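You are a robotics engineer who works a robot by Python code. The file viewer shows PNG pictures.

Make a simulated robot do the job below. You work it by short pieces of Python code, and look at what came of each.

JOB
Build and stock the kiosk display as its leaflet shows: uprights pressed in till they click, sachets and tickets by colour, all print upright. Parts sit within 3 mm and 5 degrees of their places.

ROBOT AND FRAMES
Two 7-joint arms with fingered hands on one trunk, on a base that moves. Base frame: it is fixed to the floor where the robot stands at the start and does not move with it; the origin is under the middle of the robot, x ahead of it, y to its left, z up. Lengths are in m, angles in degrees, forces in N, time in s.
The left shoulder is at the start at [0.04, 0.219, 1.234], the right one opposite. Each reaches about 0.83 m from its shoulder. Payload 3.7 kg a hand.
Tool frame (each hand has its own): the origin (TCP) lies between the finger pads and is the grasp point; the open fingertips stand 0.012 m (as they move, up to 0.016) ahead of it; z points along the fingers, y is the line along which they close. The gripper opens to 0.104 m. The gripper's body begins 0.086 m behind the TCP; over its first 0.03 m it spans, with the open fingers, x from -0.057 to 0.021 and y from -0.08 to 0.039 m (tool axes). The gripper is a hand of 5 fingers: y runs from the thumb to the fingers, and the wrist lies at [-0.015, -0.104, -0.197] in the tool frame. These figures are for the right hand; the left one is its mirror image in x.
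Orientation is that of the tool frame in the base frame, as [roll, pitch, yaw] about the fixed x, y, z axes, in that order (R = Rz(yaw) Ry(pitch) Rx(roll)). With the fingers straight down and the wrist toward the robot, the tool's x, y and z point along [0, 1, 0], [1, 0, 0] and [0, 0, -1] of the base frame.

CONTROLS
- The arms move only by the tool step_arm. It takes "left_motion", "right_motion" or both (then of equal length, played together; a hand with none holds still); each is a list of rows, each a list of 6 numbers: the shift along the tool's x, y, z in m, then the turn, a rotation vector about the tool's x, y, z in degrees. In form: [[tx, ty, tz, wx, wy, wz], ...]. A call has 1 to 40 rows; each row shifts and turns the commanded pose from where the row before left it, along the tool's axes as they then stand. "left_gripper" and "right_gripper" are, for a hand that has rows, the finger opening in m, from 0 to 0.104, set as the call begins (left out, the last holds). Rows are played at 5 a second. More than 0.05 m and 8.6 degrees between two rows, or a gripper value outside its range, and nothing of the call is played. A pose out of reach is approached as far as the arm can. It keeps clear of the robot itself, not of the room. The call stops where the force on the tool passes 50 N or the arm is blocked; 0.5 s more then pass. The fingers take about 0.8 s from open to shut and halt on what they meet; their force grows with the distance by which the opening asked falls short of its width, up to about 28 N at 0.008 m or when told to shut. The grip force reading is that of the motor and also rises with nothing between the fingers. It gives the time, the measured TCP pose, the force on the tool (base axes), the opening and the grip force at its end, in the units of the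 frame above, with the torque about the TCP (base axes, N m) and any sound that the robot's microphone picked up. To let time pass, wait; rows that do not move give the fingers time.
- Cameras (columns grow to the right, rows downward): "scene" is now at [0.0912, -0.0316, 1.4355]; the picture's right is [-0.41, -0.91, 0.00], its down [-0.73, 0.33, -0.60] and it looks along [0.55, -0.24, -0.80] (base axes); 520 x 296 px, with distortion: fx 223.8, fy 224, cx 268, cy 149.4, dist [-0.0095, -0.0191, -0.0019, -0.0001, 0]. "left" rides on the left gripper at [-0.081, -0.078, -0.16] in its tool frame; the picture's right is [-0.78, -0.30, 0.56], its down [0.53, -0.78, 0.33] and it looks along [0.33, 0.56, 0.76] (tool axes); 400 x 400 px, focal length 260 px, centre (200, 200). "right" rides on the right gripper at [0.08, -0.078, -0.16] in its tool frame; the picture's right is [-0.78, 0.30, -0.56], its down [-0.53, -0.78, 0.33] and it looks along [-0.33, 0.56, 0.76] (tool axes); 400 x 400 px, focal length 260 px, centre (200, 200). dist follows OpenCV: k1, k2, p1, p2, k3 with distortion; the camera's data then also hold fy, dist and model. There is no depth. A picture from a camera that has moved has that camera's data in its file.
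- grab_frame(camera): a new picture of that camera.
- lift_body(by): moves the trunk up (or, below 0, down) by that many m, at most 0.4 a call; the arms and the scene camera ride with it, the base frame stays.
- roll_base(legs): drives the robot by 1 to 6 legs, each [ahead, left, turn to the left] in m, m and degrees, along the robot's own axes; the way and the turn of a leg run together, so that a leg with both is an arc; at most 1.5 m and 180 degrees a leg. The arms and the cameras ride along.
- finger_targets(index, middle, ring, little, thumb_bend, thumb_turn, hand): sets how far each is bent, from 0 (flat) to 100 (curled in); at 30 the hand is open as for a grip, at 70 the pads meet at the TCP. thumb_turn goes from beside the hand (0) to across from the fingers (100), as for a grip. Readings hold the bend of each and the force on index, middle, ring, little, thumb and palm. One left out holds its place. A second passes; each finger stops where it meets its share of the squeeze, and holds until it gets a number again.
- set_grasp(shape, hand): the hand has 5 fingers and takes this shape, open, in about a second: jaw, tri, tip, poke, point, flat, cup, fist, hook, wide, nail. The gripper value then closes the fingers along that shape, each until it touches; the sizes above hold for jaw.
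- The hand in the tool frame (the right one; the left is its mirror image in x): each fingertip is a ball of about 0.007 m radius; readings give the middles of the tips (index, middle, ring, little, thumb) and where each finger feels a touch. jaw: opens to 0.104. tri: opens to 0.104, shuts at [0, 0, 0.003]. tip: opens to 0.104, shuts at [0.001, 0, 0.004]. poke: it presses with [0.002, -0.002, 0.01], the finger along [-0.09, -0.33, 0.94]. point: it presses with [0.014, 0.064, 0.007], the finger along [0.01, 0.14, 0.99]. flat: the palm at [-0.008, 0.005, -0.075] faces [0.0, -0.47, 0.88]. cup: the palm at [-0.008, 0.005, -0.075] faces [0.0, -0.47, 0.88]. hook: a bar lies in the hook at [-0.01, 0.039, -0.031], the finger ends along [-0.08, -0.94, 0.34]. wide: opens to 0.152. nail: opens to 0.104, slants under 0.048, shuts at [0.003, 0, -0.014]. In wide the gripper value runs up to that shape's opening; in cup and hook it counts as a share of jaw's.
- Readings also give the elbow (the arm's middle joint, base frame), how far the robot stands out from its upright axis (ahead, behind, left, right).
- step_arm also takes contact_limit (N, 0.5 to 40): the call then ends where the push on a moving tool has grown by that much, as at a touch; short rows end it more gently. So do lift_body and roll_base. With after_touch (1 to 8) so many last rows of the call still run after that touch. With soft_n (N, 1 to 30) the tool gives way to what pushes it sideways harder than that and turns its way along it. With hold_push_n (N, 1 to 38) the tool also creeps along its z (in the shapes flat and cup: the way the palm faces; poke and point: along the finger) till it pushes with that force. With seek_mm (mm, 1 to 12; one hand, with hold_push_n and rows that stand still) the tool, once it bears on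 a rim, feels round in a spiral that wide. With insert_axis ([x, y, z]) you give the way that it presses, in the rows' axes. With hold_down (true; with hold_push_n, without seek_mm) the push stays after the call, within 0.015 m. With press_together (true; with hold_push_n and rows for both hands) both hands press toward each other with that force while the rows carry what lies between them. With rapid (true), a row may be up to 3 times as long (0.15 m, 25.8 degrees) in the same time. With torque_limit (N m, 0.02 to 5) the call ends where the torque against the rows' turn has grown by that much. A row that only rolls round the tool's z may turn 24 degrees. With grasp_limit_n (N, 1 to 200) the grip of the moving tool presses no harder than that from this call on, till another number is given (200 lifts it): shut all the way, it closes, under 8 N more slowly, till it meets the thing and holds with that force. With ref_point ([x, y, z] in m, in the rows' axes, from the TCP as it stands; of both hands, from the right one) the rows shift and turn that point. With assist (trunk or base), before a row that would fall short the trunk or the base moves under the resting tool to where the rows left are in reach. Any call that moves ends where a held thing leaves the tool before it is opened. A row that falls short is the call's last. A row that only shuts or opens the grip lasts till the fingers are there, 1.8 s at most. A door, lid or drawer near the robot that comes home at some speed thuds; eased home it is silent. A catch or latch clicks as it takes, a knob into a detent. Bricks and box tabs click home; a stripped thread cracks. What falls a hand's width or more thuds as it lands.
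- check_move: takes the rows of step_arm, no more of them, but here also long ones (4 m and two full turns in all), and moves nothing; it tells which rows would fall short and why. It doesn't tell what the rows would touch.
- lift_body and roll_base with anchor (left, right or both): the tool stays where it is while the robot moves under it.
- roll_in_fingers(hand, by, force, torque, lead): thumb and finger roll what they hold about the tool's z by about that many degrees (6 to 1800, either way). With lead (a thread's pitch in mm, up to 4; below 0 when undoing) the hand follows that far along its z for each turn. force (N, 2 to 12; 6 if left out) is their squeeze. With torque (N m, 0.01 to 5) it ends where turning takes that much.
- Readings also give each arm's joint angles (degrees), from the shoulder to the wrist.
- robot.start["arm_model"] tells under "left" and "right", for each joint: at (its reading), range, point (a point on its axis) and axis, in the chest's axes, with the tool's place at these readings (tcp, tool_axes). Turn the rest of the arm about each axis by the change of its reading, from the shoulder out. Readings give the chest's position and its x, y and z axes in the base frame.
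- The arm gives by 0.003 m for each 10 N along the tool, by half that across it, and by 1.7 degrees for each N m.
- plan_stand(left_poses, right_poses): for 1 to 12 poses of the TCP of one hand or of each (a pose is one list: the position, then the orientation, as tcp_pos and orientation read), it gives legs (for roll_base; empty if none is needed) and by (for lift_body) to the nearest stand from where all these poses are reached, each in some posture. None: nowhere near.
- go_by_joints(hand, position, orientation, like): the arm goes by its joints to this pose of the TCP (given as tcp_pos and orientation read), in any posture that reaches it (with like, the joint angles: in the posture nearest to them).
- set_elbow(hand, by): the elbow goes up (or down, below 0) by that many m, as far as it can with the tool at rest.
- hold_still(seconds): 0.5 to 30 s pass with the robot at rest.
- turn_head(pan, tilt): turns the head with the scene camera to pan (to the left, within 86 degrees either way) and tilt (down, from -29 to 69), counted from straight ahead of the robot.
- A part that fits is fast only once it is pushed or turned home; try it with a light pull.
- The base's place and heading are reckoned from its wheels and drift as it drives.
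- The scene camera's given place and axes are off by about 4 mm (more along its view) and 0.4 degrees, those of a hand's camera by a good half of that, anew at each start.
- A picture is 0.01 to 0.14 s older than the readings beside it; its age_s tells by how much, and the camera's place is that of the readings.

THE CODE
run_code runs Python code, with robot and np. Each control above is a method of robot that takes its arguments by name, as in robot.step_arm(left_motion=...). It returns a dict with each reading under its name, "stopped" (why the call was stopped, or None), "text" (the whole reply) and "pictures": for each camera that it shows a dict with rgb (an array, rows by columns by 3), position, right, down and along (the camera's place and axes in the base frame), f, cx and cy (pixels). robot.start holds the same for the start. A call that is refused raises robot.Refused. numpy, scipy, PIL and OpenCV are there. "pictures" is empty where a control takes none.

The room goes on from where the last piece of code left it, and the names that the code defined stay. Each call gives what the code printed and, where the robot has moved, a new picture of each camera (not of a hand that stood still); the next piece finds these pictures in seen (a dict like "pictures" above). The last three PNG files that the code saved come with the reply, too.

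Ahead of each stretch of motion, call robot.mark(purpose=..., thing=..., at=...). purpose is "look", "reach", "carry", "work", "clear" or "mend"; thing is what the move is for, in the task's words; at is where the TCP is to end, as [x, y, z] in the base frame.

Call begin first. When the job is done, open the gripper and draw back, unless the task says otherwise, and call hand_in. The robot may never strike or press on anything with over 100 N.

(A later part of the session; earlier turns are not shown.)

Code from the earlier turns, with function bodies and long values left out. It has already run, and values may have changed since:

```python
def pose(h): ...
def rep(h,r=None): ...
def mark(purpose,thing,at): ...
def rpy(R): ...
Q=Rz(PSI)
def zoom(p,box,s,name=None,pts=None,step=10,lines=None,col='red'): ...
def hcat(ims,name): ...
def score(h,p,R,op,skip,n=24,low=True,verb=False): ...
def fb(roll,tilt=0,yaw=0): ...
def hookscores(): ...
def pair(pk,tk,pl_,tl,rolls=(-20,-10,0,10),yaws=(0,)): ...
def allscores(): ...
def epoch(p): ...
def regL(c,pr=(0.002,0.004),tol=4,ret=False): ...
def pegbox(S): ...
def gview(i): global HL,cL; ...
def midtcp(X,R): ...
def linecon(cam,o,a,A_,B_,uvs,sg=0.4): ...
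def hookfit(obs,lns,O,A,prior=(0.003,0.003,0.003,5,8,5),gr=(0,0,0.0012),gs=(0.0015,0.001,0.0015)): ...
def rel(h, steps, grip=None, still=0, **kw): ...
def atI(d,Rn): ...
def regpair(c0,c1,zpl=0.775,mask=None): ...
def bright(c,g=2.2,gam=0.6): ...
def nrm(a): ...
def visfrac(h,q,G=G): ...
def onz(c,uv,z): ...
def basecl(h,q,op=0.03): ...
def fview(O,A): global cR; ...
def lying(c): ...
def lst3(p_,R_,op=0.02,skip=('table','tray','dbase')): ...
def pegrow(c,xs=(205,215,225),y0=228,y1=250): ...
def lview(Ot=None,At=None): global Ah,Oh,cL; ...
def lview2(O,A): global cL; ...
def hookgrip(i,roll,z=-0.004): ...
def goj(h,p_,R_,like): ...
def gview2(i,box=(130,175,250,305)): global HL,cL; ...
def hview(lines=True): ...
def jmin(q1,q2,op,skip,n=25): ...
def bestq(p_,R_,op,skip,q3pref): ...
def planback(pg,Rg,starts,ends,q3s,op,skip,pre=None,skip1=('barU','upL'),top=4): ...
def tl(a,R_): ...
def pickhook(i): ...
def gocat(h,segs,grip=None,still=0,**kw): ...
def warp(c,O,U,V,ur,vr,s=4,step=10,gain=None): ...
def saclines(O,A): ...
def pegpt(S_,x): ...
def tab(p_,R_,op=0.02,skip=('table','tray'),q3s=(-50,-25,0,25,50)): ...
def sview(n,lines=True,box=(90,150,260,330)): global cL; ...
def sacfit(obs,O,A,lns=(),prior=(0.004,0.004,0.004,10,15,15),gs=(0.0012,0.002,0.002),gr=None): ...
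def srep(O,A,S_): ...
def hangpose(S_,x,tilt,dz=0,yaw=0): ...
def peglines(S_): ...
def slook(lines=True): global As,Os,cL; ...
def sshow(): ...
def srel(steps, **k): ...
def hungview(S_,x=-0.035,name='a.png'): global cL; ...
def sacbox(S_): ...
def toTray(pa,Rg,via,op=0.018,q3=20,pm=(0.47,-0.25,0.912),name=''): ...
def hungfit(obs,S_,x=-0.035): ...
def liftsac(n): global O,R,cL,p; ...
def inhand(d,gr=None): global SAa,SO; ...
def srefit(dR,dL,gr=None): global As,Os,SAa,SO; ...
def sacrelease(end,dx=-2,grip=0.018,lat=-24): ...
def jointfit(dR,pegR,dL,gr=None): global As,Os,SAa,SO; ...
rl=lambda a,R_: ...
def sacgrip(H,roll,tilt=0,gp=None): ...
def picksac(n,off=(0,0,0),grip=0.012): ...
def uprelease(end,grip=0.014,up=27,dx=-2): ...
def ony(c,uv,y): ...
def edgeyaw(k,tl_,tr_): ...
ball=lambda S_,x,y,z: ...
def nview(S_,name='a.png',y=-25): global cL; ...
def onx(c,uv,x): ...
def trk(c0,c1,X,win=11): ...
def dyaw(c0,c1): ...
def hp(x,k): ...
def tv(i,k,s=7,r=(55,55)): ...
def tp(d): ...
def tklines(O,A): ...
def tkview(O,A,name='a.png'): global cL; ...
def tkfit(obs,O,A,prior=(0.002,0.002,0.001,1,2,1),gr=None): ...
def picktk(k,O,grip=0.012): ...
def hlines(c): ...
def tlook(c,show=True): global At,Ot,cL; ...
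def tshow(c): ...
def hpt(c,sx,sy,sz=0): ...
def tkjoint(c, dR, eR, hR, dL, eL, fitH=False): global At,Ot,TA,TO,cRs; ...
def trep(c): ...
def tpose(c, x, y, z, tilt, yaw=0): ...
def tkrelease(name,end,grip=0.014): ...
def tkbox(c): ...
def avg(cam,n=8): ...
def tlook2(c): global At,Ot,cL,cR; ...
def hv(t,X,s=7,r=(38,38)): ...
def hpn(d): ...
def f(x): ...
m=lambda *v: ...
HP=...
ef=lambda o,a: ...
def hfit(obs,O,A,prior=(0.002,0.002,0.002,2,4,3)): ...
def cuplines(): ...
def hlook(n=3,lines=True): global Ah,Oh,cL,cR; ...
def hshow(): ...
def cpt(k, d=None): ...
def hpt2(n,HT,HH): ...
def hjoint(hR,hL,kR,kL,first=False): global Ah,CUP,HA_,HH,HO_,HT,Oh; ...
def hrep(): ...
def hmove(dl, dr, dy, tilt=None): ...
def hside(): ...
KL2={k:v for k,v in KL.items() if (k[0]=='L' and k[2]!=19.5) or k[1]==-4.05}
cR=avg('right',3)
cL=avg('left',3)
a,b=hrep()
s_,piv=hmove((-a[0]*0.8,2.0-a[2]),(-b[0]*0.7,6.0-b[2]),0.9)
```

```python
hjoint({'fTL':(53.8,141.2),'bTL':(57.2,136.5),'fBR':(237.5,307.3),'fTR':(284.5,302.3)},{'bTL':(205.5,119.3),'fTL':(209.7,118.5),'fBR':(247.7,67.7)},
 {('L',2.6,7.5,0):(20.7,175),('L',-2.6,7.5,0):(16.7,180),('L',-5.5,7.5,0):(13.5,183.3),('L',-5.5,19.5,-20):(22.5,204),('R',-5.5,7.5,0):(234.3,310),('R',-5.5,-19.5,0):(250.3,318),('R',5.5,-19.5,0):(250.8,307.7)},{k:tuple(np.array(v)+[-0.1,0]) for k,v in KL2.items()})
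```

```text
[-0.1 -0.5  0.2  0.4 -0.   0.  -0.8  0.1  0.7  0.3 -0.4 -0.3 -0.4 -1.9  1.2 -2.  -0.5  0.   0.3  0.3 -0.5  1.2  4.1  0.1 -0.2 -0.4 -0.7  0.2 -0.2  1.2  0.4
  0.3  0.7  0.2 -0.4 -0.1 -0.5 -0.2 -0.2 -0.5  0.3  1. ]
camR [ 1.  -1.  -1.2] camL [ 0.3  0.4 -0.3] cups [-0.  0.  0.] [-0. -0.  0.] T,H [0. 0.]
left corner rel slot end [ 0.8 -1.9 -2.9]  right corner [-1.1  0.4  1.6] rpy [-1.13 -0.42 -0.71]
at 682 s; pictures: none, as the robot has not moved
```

```python
s_,piv=hmove((-0.4,-0.5),(0.9,0),0.5); print(np.round(s_,2))
mark('carry','header card',pose('right')[0]+Q@np.array(s_[:3])/1e3)
r=rel('right',[s_],piv=piv,v=0.001,w=0.6,still=1)
hlook(); hside()
```

```text
[ 0.25  0.5  -0.25 -0.12  0.    0.32]
right t 683.9 stop: None p [0.5902, -0.058, 1.1279] o [171.1, 12.4, 82.5] F [-0.1, 0.0, -0.6] M [0.02, 0.01, 0.01] w 0.0 g 9.0 ff [8.8, 0.1, 0.0, 0.0, 8.7, 0.1] 
   q [83.4, 24.1, -67.7, 112.4, 42.0, -106.1, 60.0] E [0.3638, -0.2731, 1.207]
   >> right joints allow a turn about the tool's z of: [130.0, -210.0]
frame sd 6.57
frame sd 4.68
left corner rel slot end [ 0.4 -2.8 -4.2]  right corner [-1.5 -0.5  0.3] rpy [-1.13 -0.42 -0.71]
at 684 s; pictures: scene, a.png, b.png, c.png
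```

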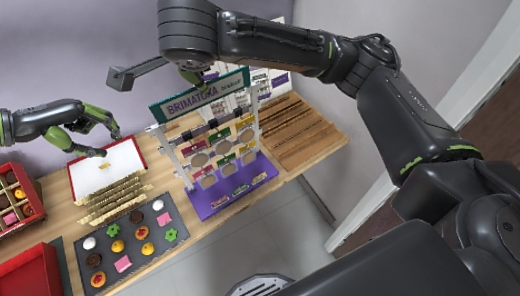

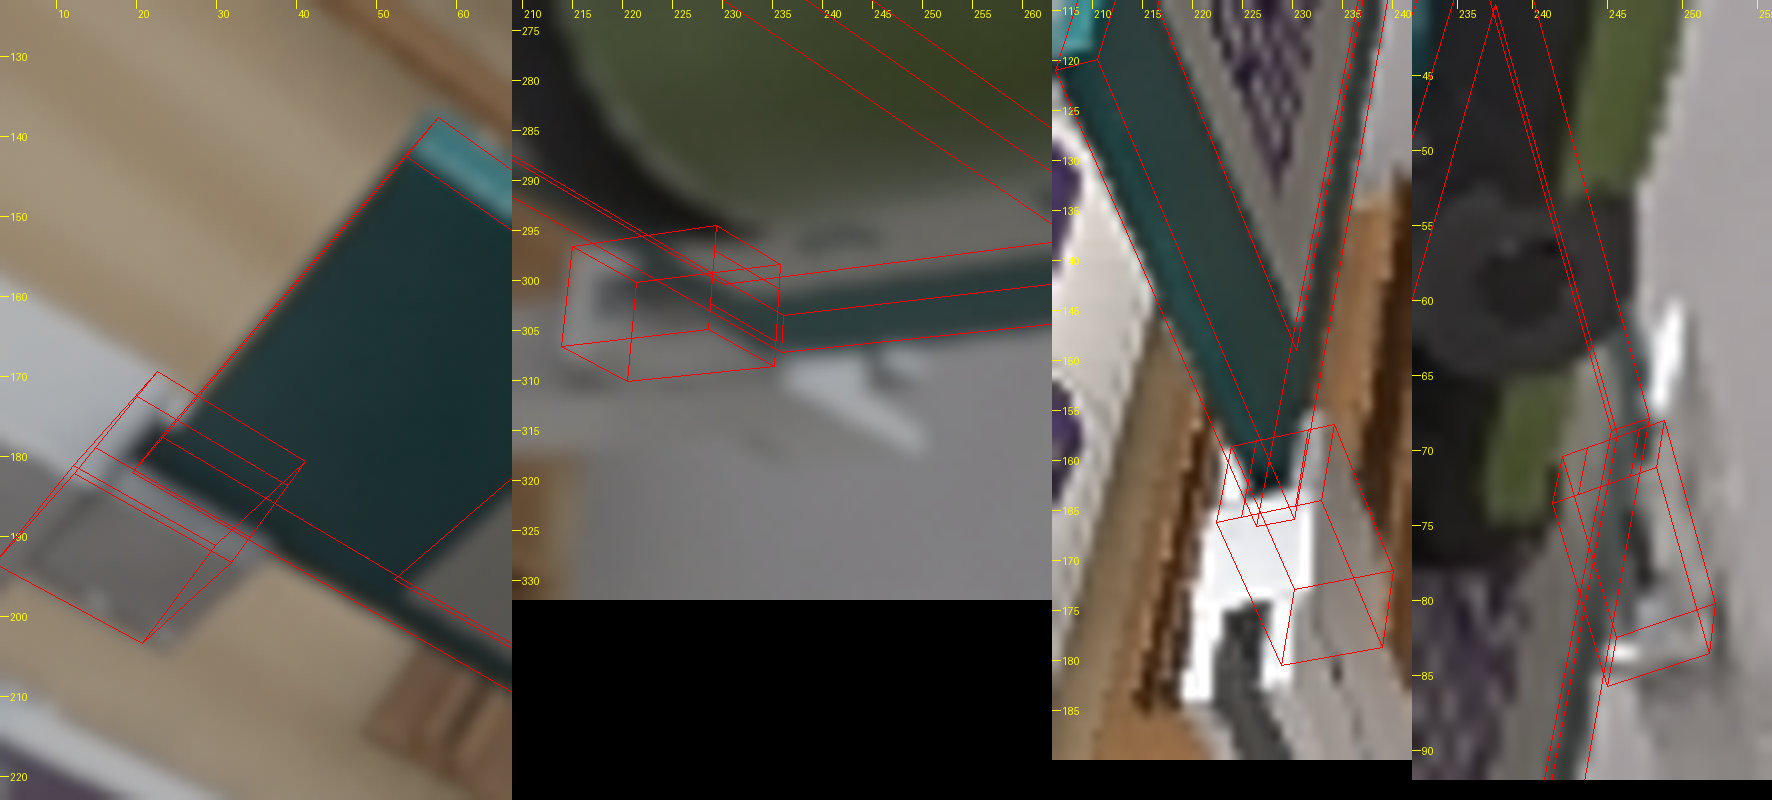

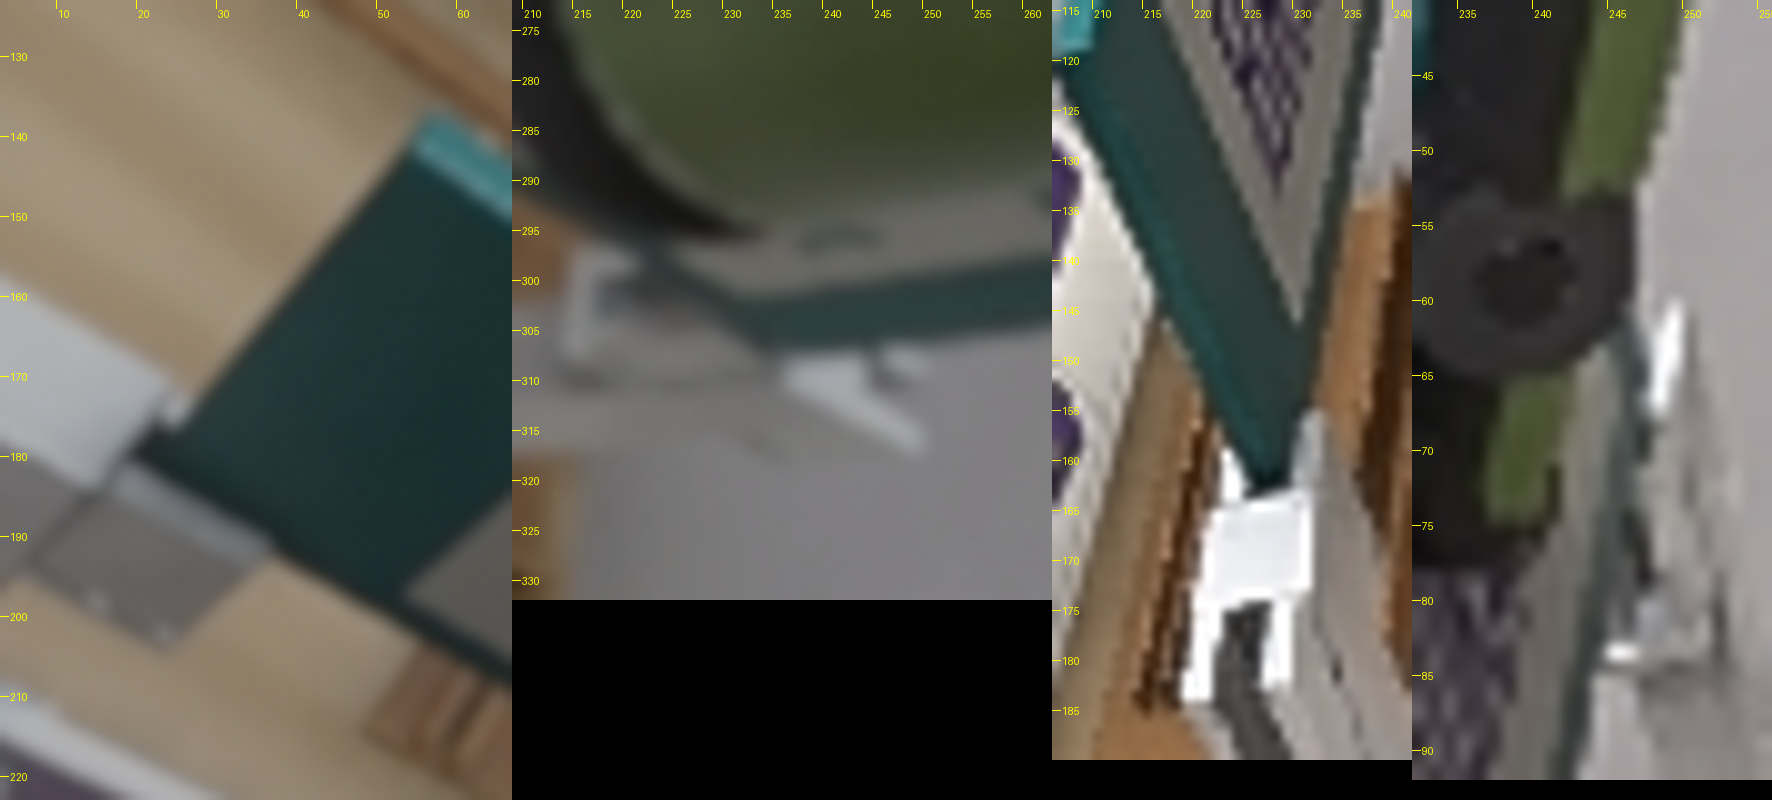

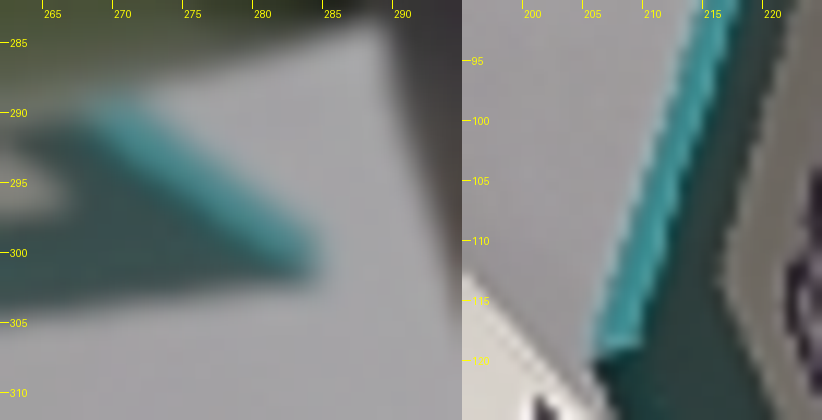

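```python
mark('carry','header card',pose('right')[0]+Q@np.array([0.0005,0.0004,0]))
r=rel('right',[[0.5,0.4,0,0,0,0.2]],piv=piv,v=0.001,w=0.6,still=1)
hlook(); hside()
```

```text
right t 685.4 stop: None p [0.5924, -0.0554, 1.1278] o [171.1, 12.5, 83.0] F [0.4, -0.7, 0.3] M [0.04, 0.0, -0.02] w 0.0 g 9.0 ff [8.9, 0.0, 0.0, 0.0, 8.7, 0.0] 
   q [83.3, 24.0, -67.8, 112.2, 42.0, -105.7, 59.6] E [0.365, -0.2752, 1.2071]
   >> right joints allow a turn about the tool's z of: [130.0, -210.0]
frame sd 4.27
frame sd 4.62
left corner rel slot end [ 1.5 -0.2 -4.5]  right corner [1.6 2.1 0.4] rpy [-1.23 -0.41 -0.21]
at 685 s; pictures: scene, a.png, b.png, c.png
```

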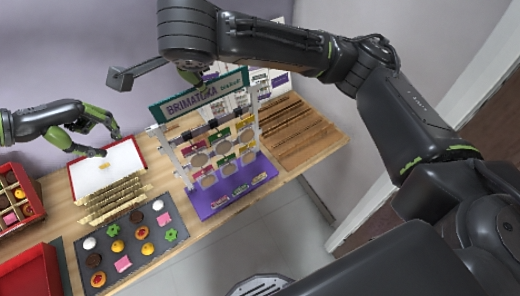

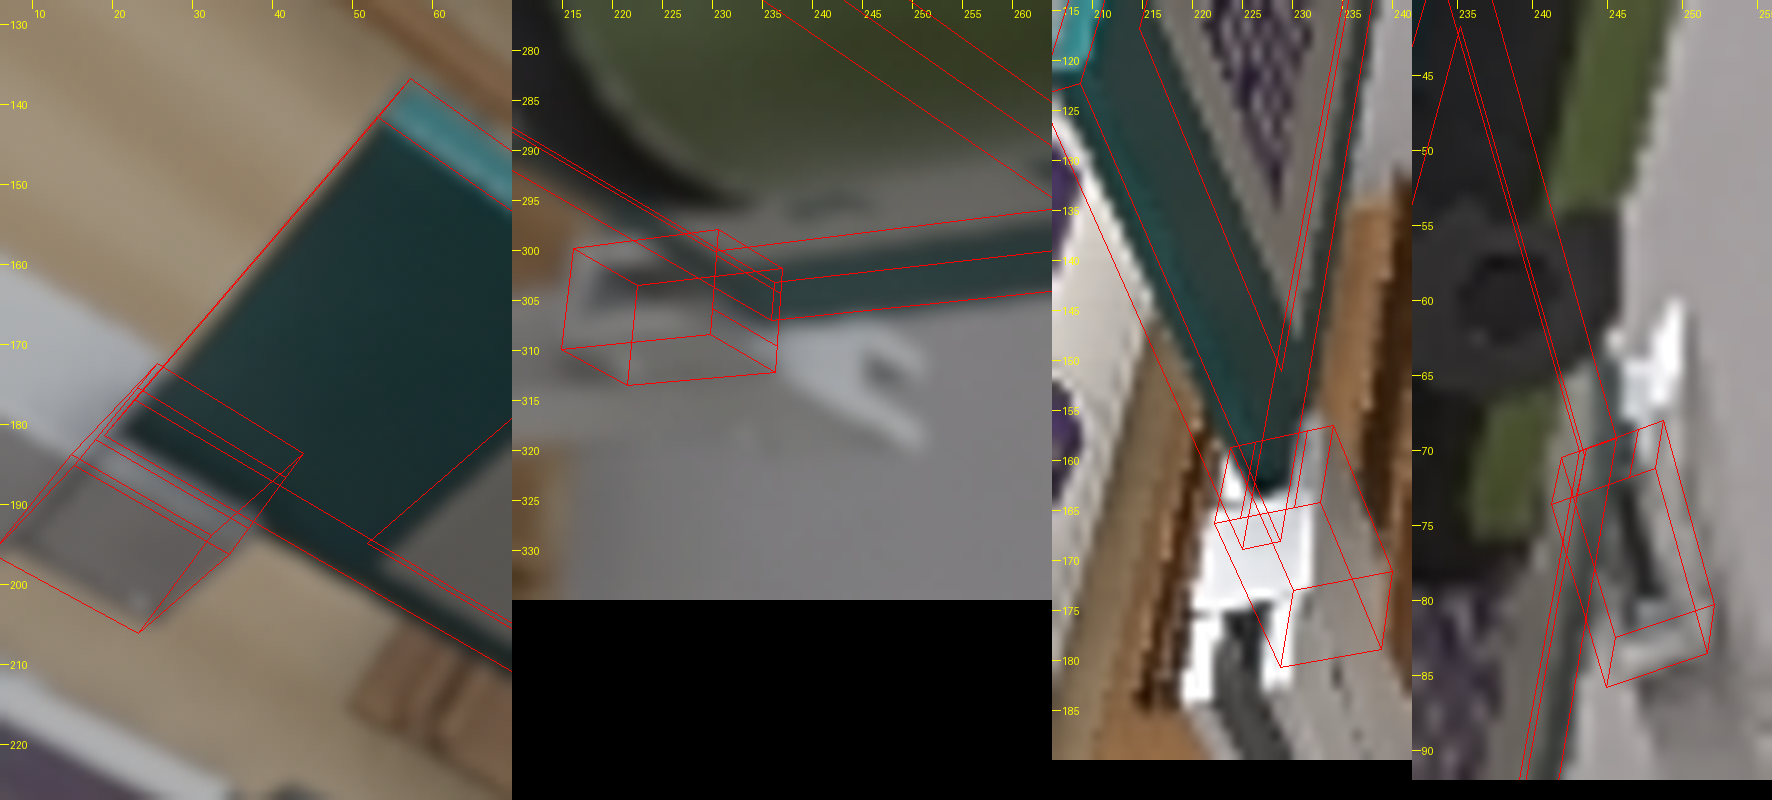

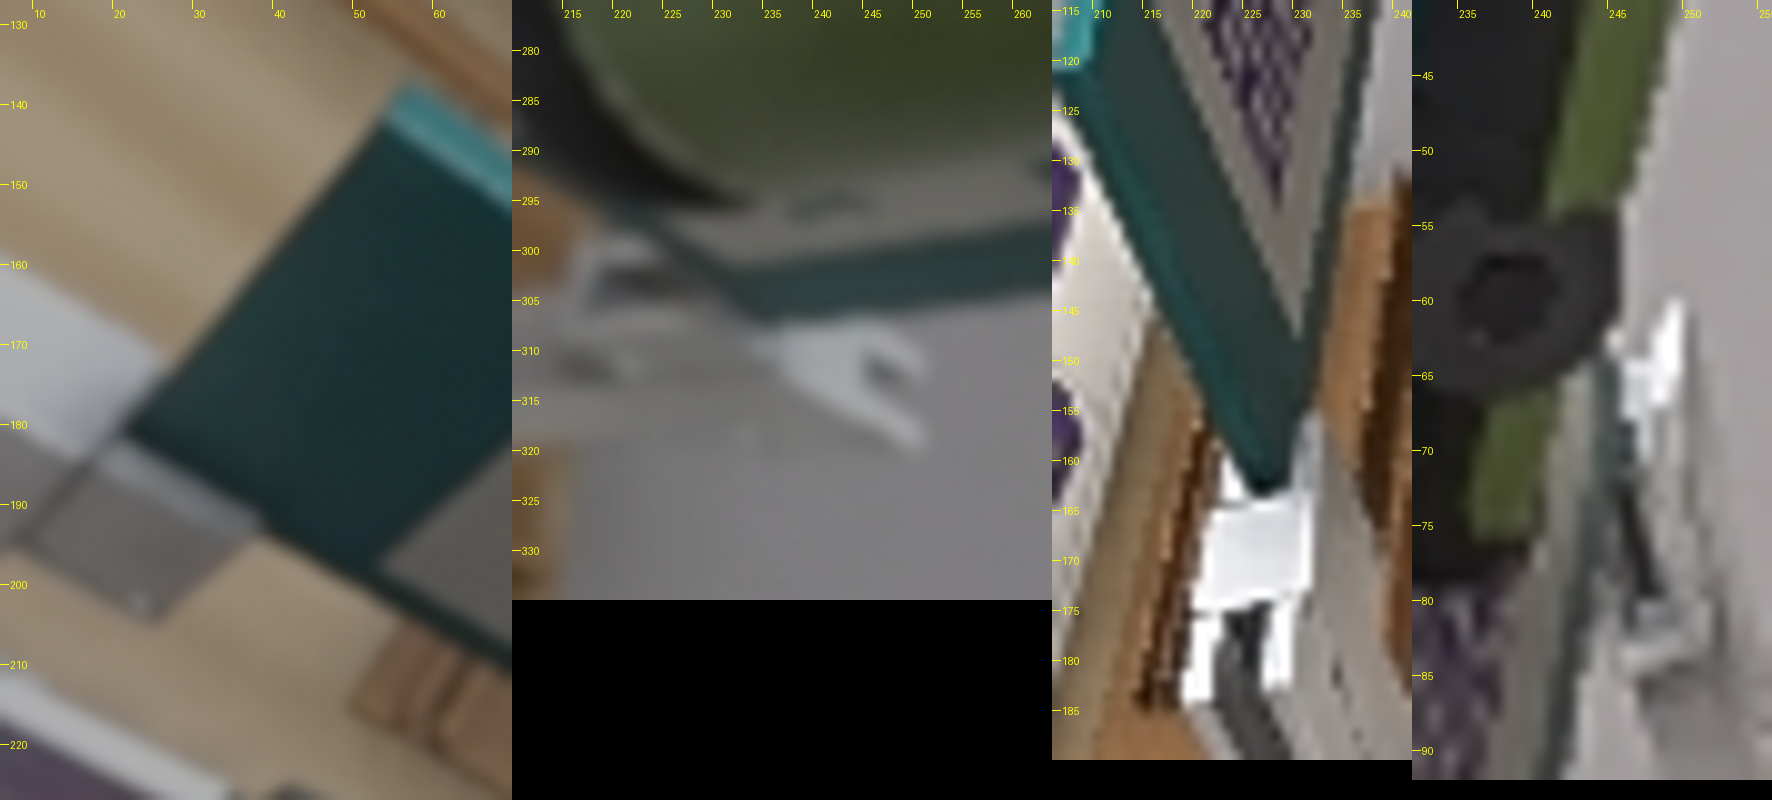

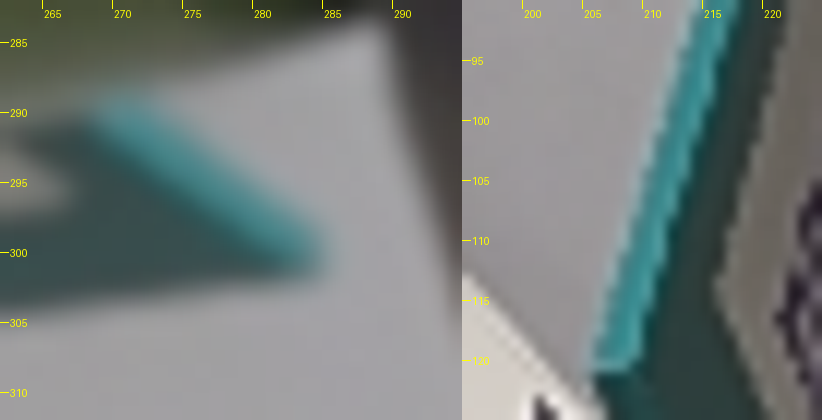

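```python
hjoint({'fTL':(53.6,142),'bTL':(57,137.2),'fBR':(236.5,307.3),'fTR':(284.7,301.9)},{'bTL':(205.5,121.5),'fTL':(209.7,120.7),'fBR':(246.1,69)},
 {('L',-2.6,7.5,0):(20.3,180.3),('L',-5.5,7.5,0):(17,183.7),('L',-5.5,19.5,-20):(25.3,205),('R',-5.5,7.5,0):(236,312.3),('R',-5.5,-19.5,0):(251.7,320.5),('R',5.5,-19.5,0):(252,310)},{k:tuple(np.array(v)+[-0.2,0.2]) for k,v in KL2.items()})
hcat([zoom(bright(cR,1.6,0.8),(212,292,256,324),20,step=5),zoom(cL,(238,58,255,88),24,step=5)],'a.png')
```

```text
[ 0.1 -0.9  0.3  0.1  0.8 -0.2 -2.9  0.1  1.4  0.5  0.3 -0.2  0.  -0.7 -0.6  0.4  0.4  0.5 -0.1  0.1  3.4  0.1 -0.6 -0.5 -0.6  0.4 -0.5  1.1  0.2  0.1  0.4
  0.  -0.7 -0.2 -0.7 -0.2 -0.4 -0.6 -0.1  0.5]
camR [ 0.3 -0.6 -0.8] camL [ 0.3  0.  -0.6] cups [-0.  0.  0.] [-0. -0.  0.] T,H [0. 0.]
left corner rel slot end [-0.2 -0.2 -4.2]  right corner [ 1.   2.1 -0. ] rpy [-1.05  0.16  0.05]
at 685 s; pictures: a.png
```

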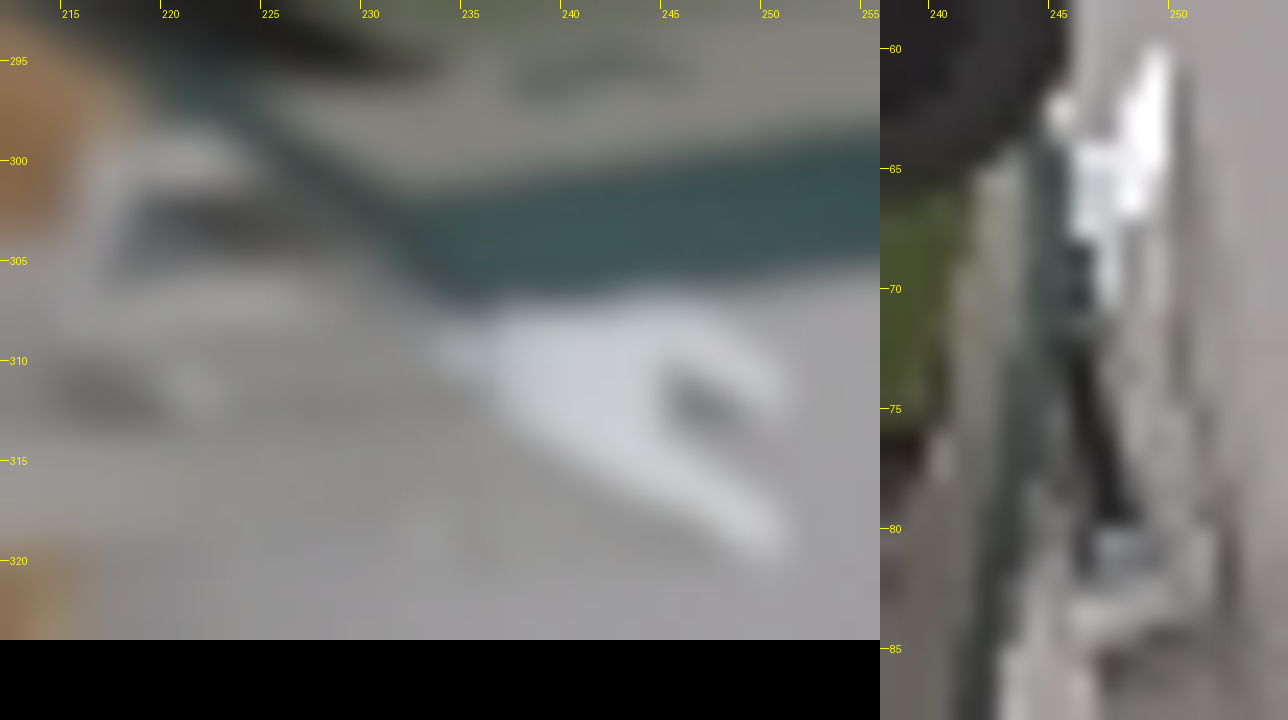

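```python
import inspect
print(KL2)
hlook(); hside()
rep('right')
```

```text
{('L', 5.5, 7.5, 0): (222.5, 164.7), ('L', -5.5, 7.5, 0): (232.7, 163), ('L', -4.05, 19.5, 0): (232.5, 155.7), ('L', 5.5, -7.5, 0): (220.5, 175.5), ('L', 4.05, -19.5, 0): (220.2, 184), ('L', -4.05, -19.5, 0): (228.3, 182.7), ('R', -4.05, -19.5, 0): (249.6, 60.3)}
frame sd 5.62
frame sd 3.29
left corner rel slot end [-0.2 -0.2 -4.2]  right corner [ 1.   2.1 -0. ] rpy [-1.05  0.16  0.05]
right t 685.4 stop: None p [0.5924, -0.0554, 1.1278] o [171.1, 12.5, 83.0] F [0.4, -0.7, 0.3] M [0.04, 0.0, -0.02] w 0.0 g 9.0 ff [8.9, 0.0, 0.0, 0.0, 8.7, 0.0] 
   q [83.3, 24.0, -67.8, 112.2, 42.0, -105.7, 59.6] E [0.365, -0.2752, 1.2071]
at 685 s; pictures: a.png, b.png, c.png
```

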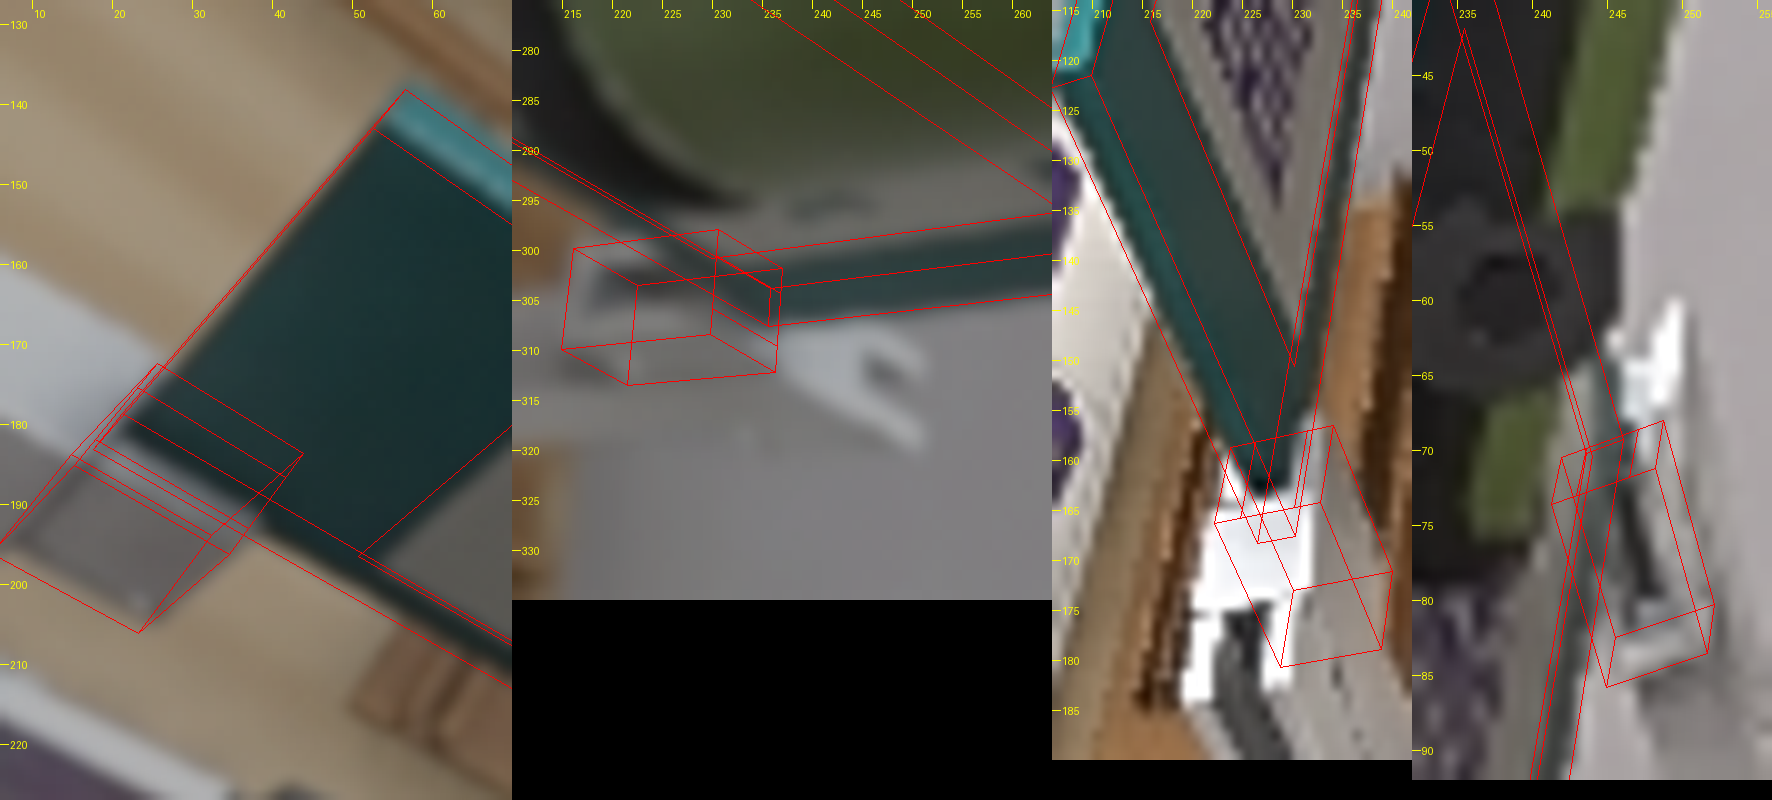

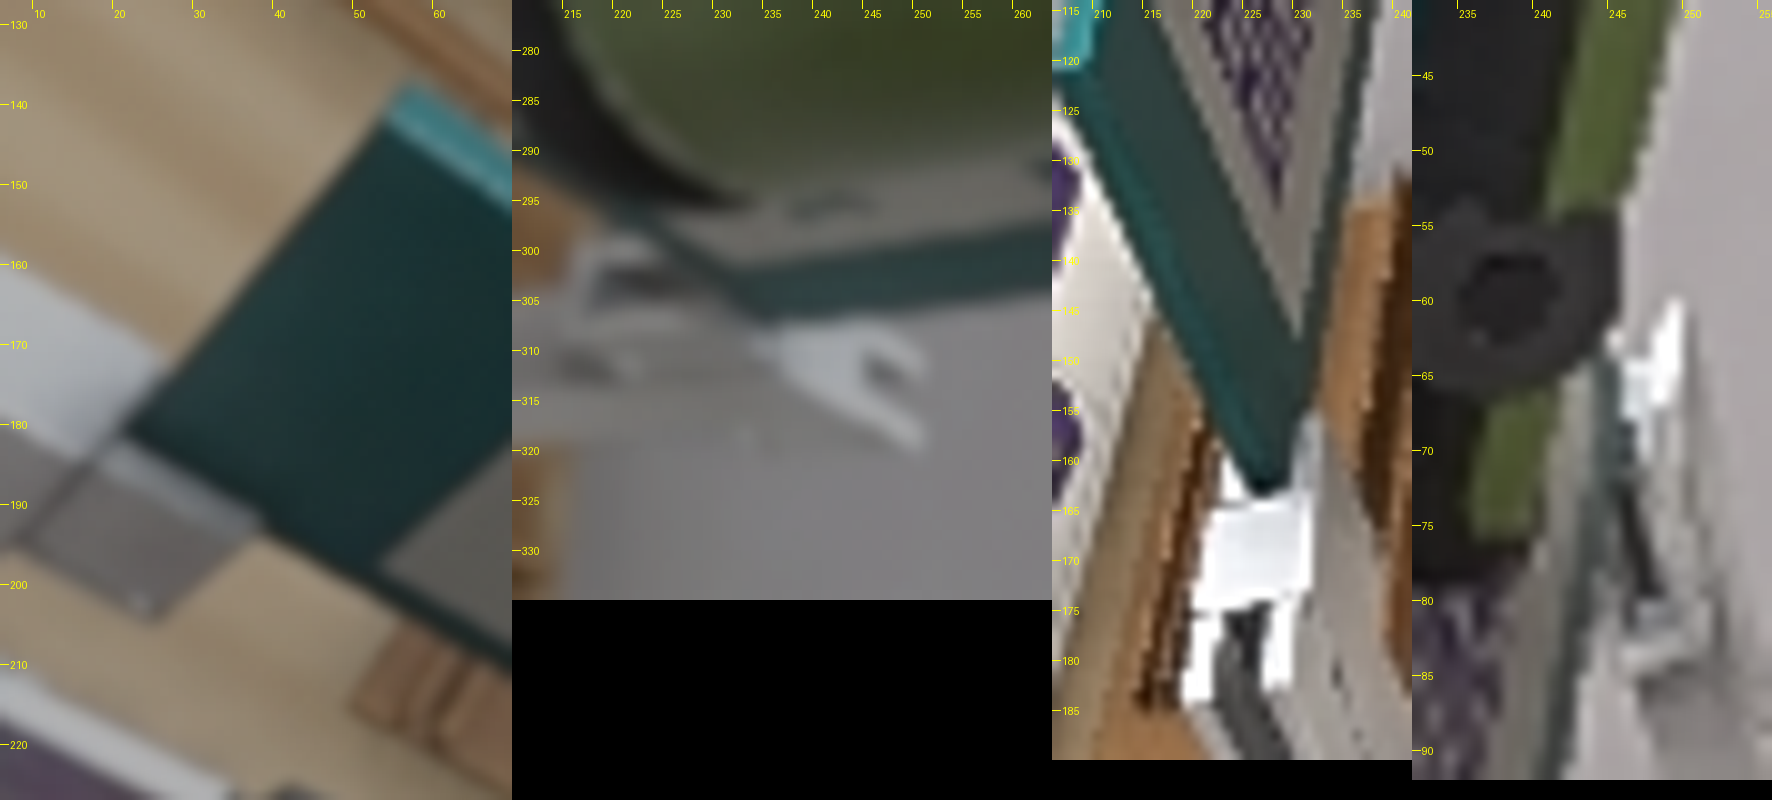

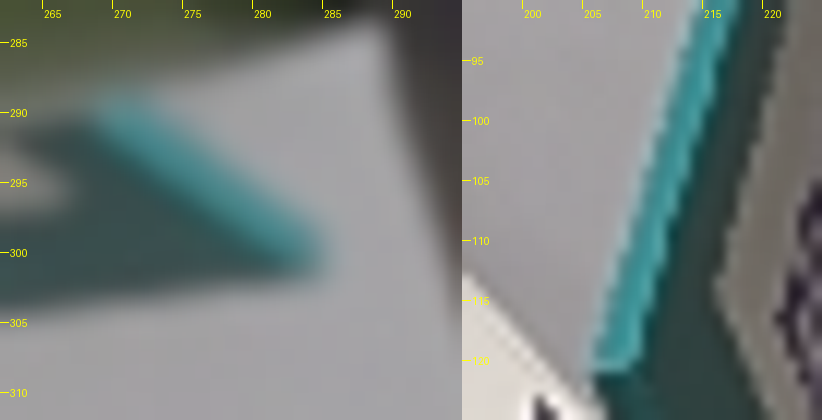

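```python
mark('carry','header',pose('right')[0]+Q@np.array([-0.4,-0.6,-3])/1e3)
st,piv=hmove((-0.1,-2.5),(-0.8,-3.0),-0.6)
print(np.round(st,2))
r=rel('right',[st],piv=piv,v=0.008,w=4,still=1,contact_limit=2)
hlook(); hside()
```

```text
[-0.45 -0.6  -2.75  0.12  0.   -0.17]
right t 686.6 stop: None p [0.5919, -0.0566, 1.1261] o [171.0, 12.5, 83.0] F [-0.4, 0.2, 0.0] M [0.04, 0.01, -0.01] w 0.0 g 9.2 ff [8.9, 0.0, 0.0, 0.0, 8.7, 0.1] 
   q [83.0, 24.2, -67.8, 112.5, 41.8, -105.6, 59.6] E [0.3644, -0.2739, 1.2035]
   >> right joints allow a turn about the tool's z of: [130.0, -210.0]
frame sd 5.25
frame sd 0.69
left corner rel slot end [-0.6 -1.4 -5.9]  right corner [ 0.6  0.8 -1.7] rpy [-1.06  0.06  0.07]
at 687 s; pictures: scene, a.png, b.png, c.png
```

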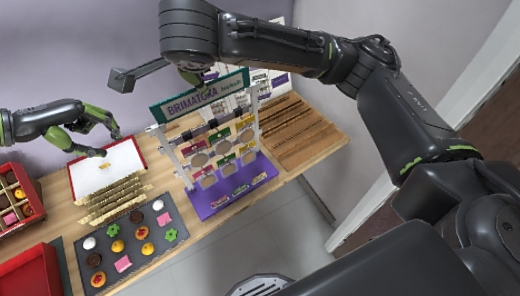

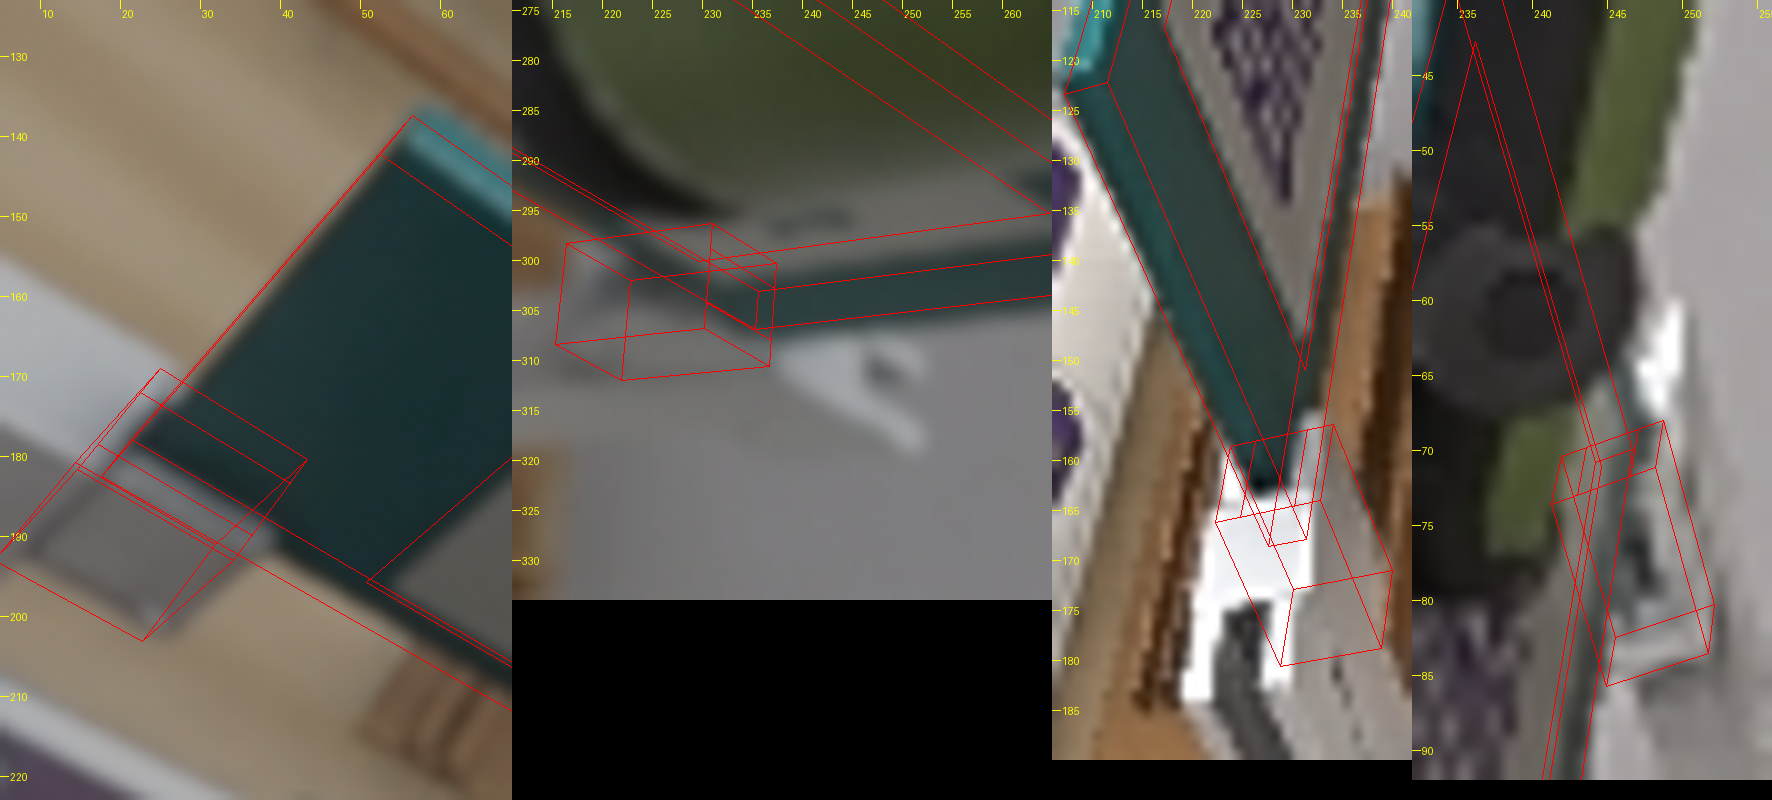

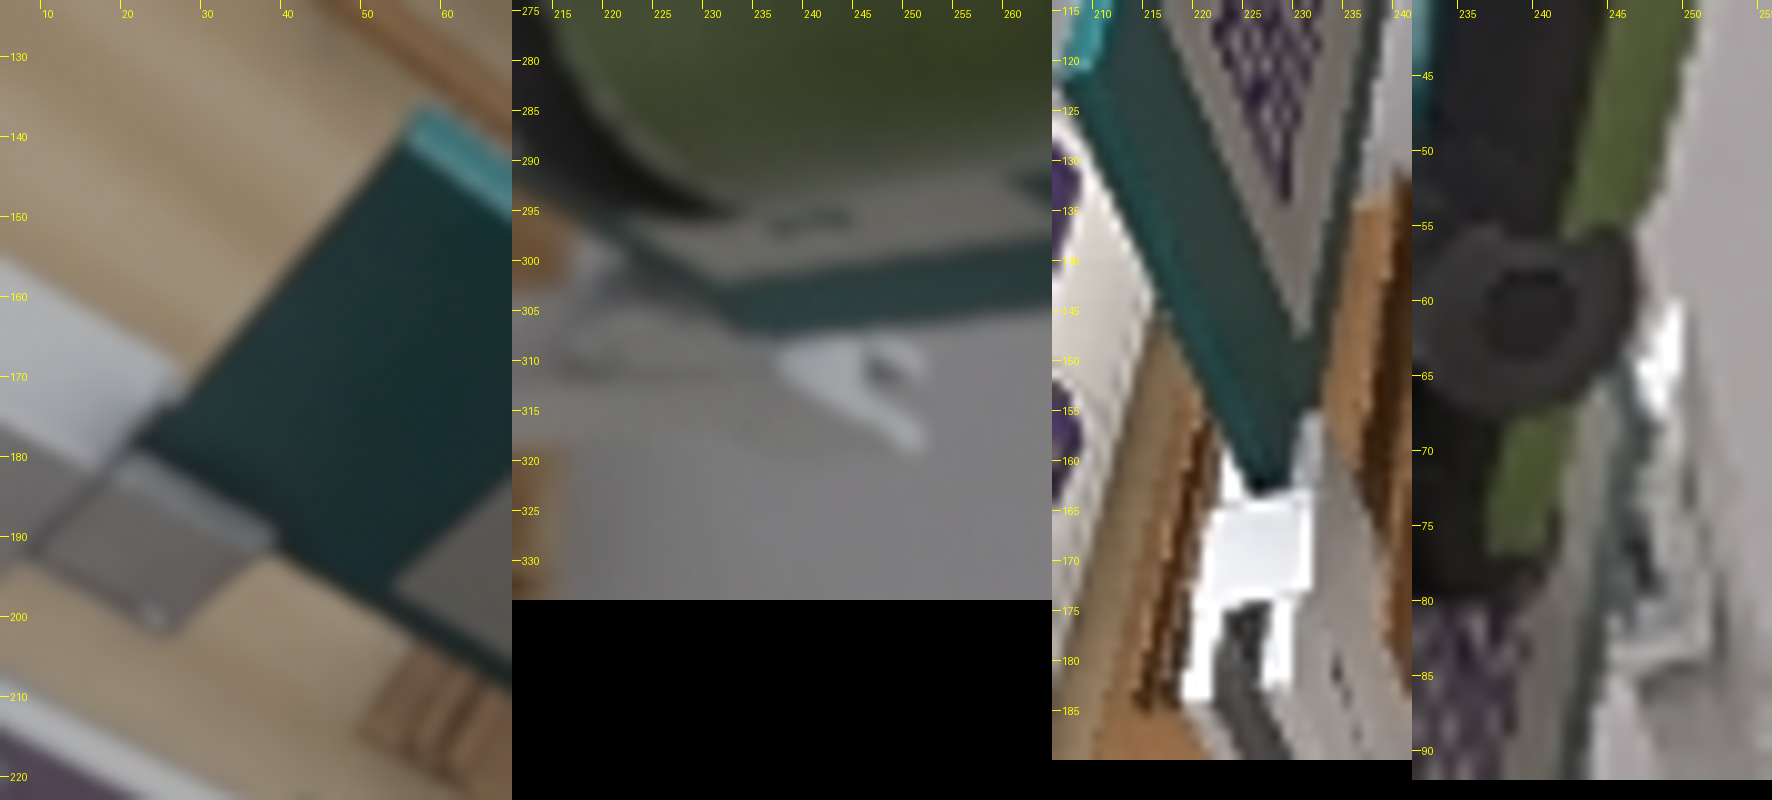

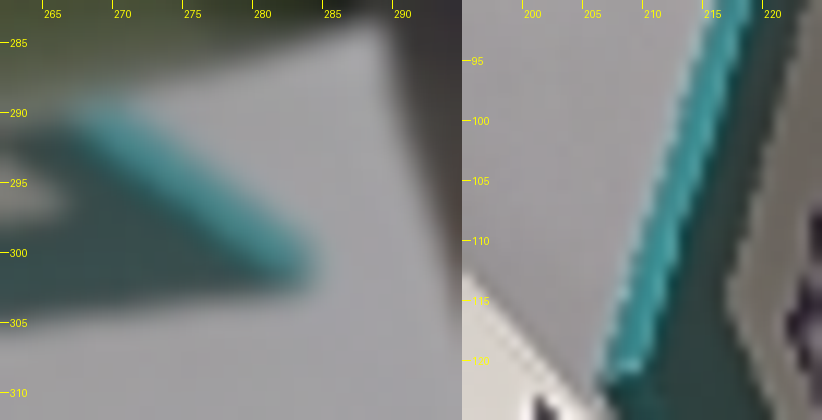

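```python
print(HP.keys())
import copy
KR_={}
try: print(KR2)
except Exception as e: print(e)
hjoint({'fTL':(55,140.6),'bTL':(58.1,135.9),'fTR':(283.7,302.9)},{'bTL':(206.25,121.9),'fTL':(210.1,121.1)},{},KL2)
hshow()
zoom(cL,(238,56,256,90),24,'c.png',step=2)
```

```text
dict_keys(['fTL', 'bTL', 'fTR', 'bTR', 'fBL', 'fBR', 'bBL', 'bBR', 'lTL', 'lTR', 'lBL', 'lBR'])
name 'KR2' is not defined
[-0.4 -0.5  0.5  0.5 -0.  -0.   0.2  0.2 -0.1 -0.2 -0.2  1.1  0.4  0.1  0.6  0.  -0.4 -0.2 -0.5 -0.3 -0.1 -0.6  0.1  0.2]
camR [0.2 0.  0. ] camL [ 0.5 -0.  -0.1] cups [-0.  0. -0.] [-0. -0.  0.] T,H [0. 0.]
left corner rel slot end [ 1.3 -1.9 -5.3]  right corner [-0.3  0.4  0.6] rpy [-1.48 -0.42 -0.6 ]
at 687 s; pictures: a.png, b.png, c.png
```

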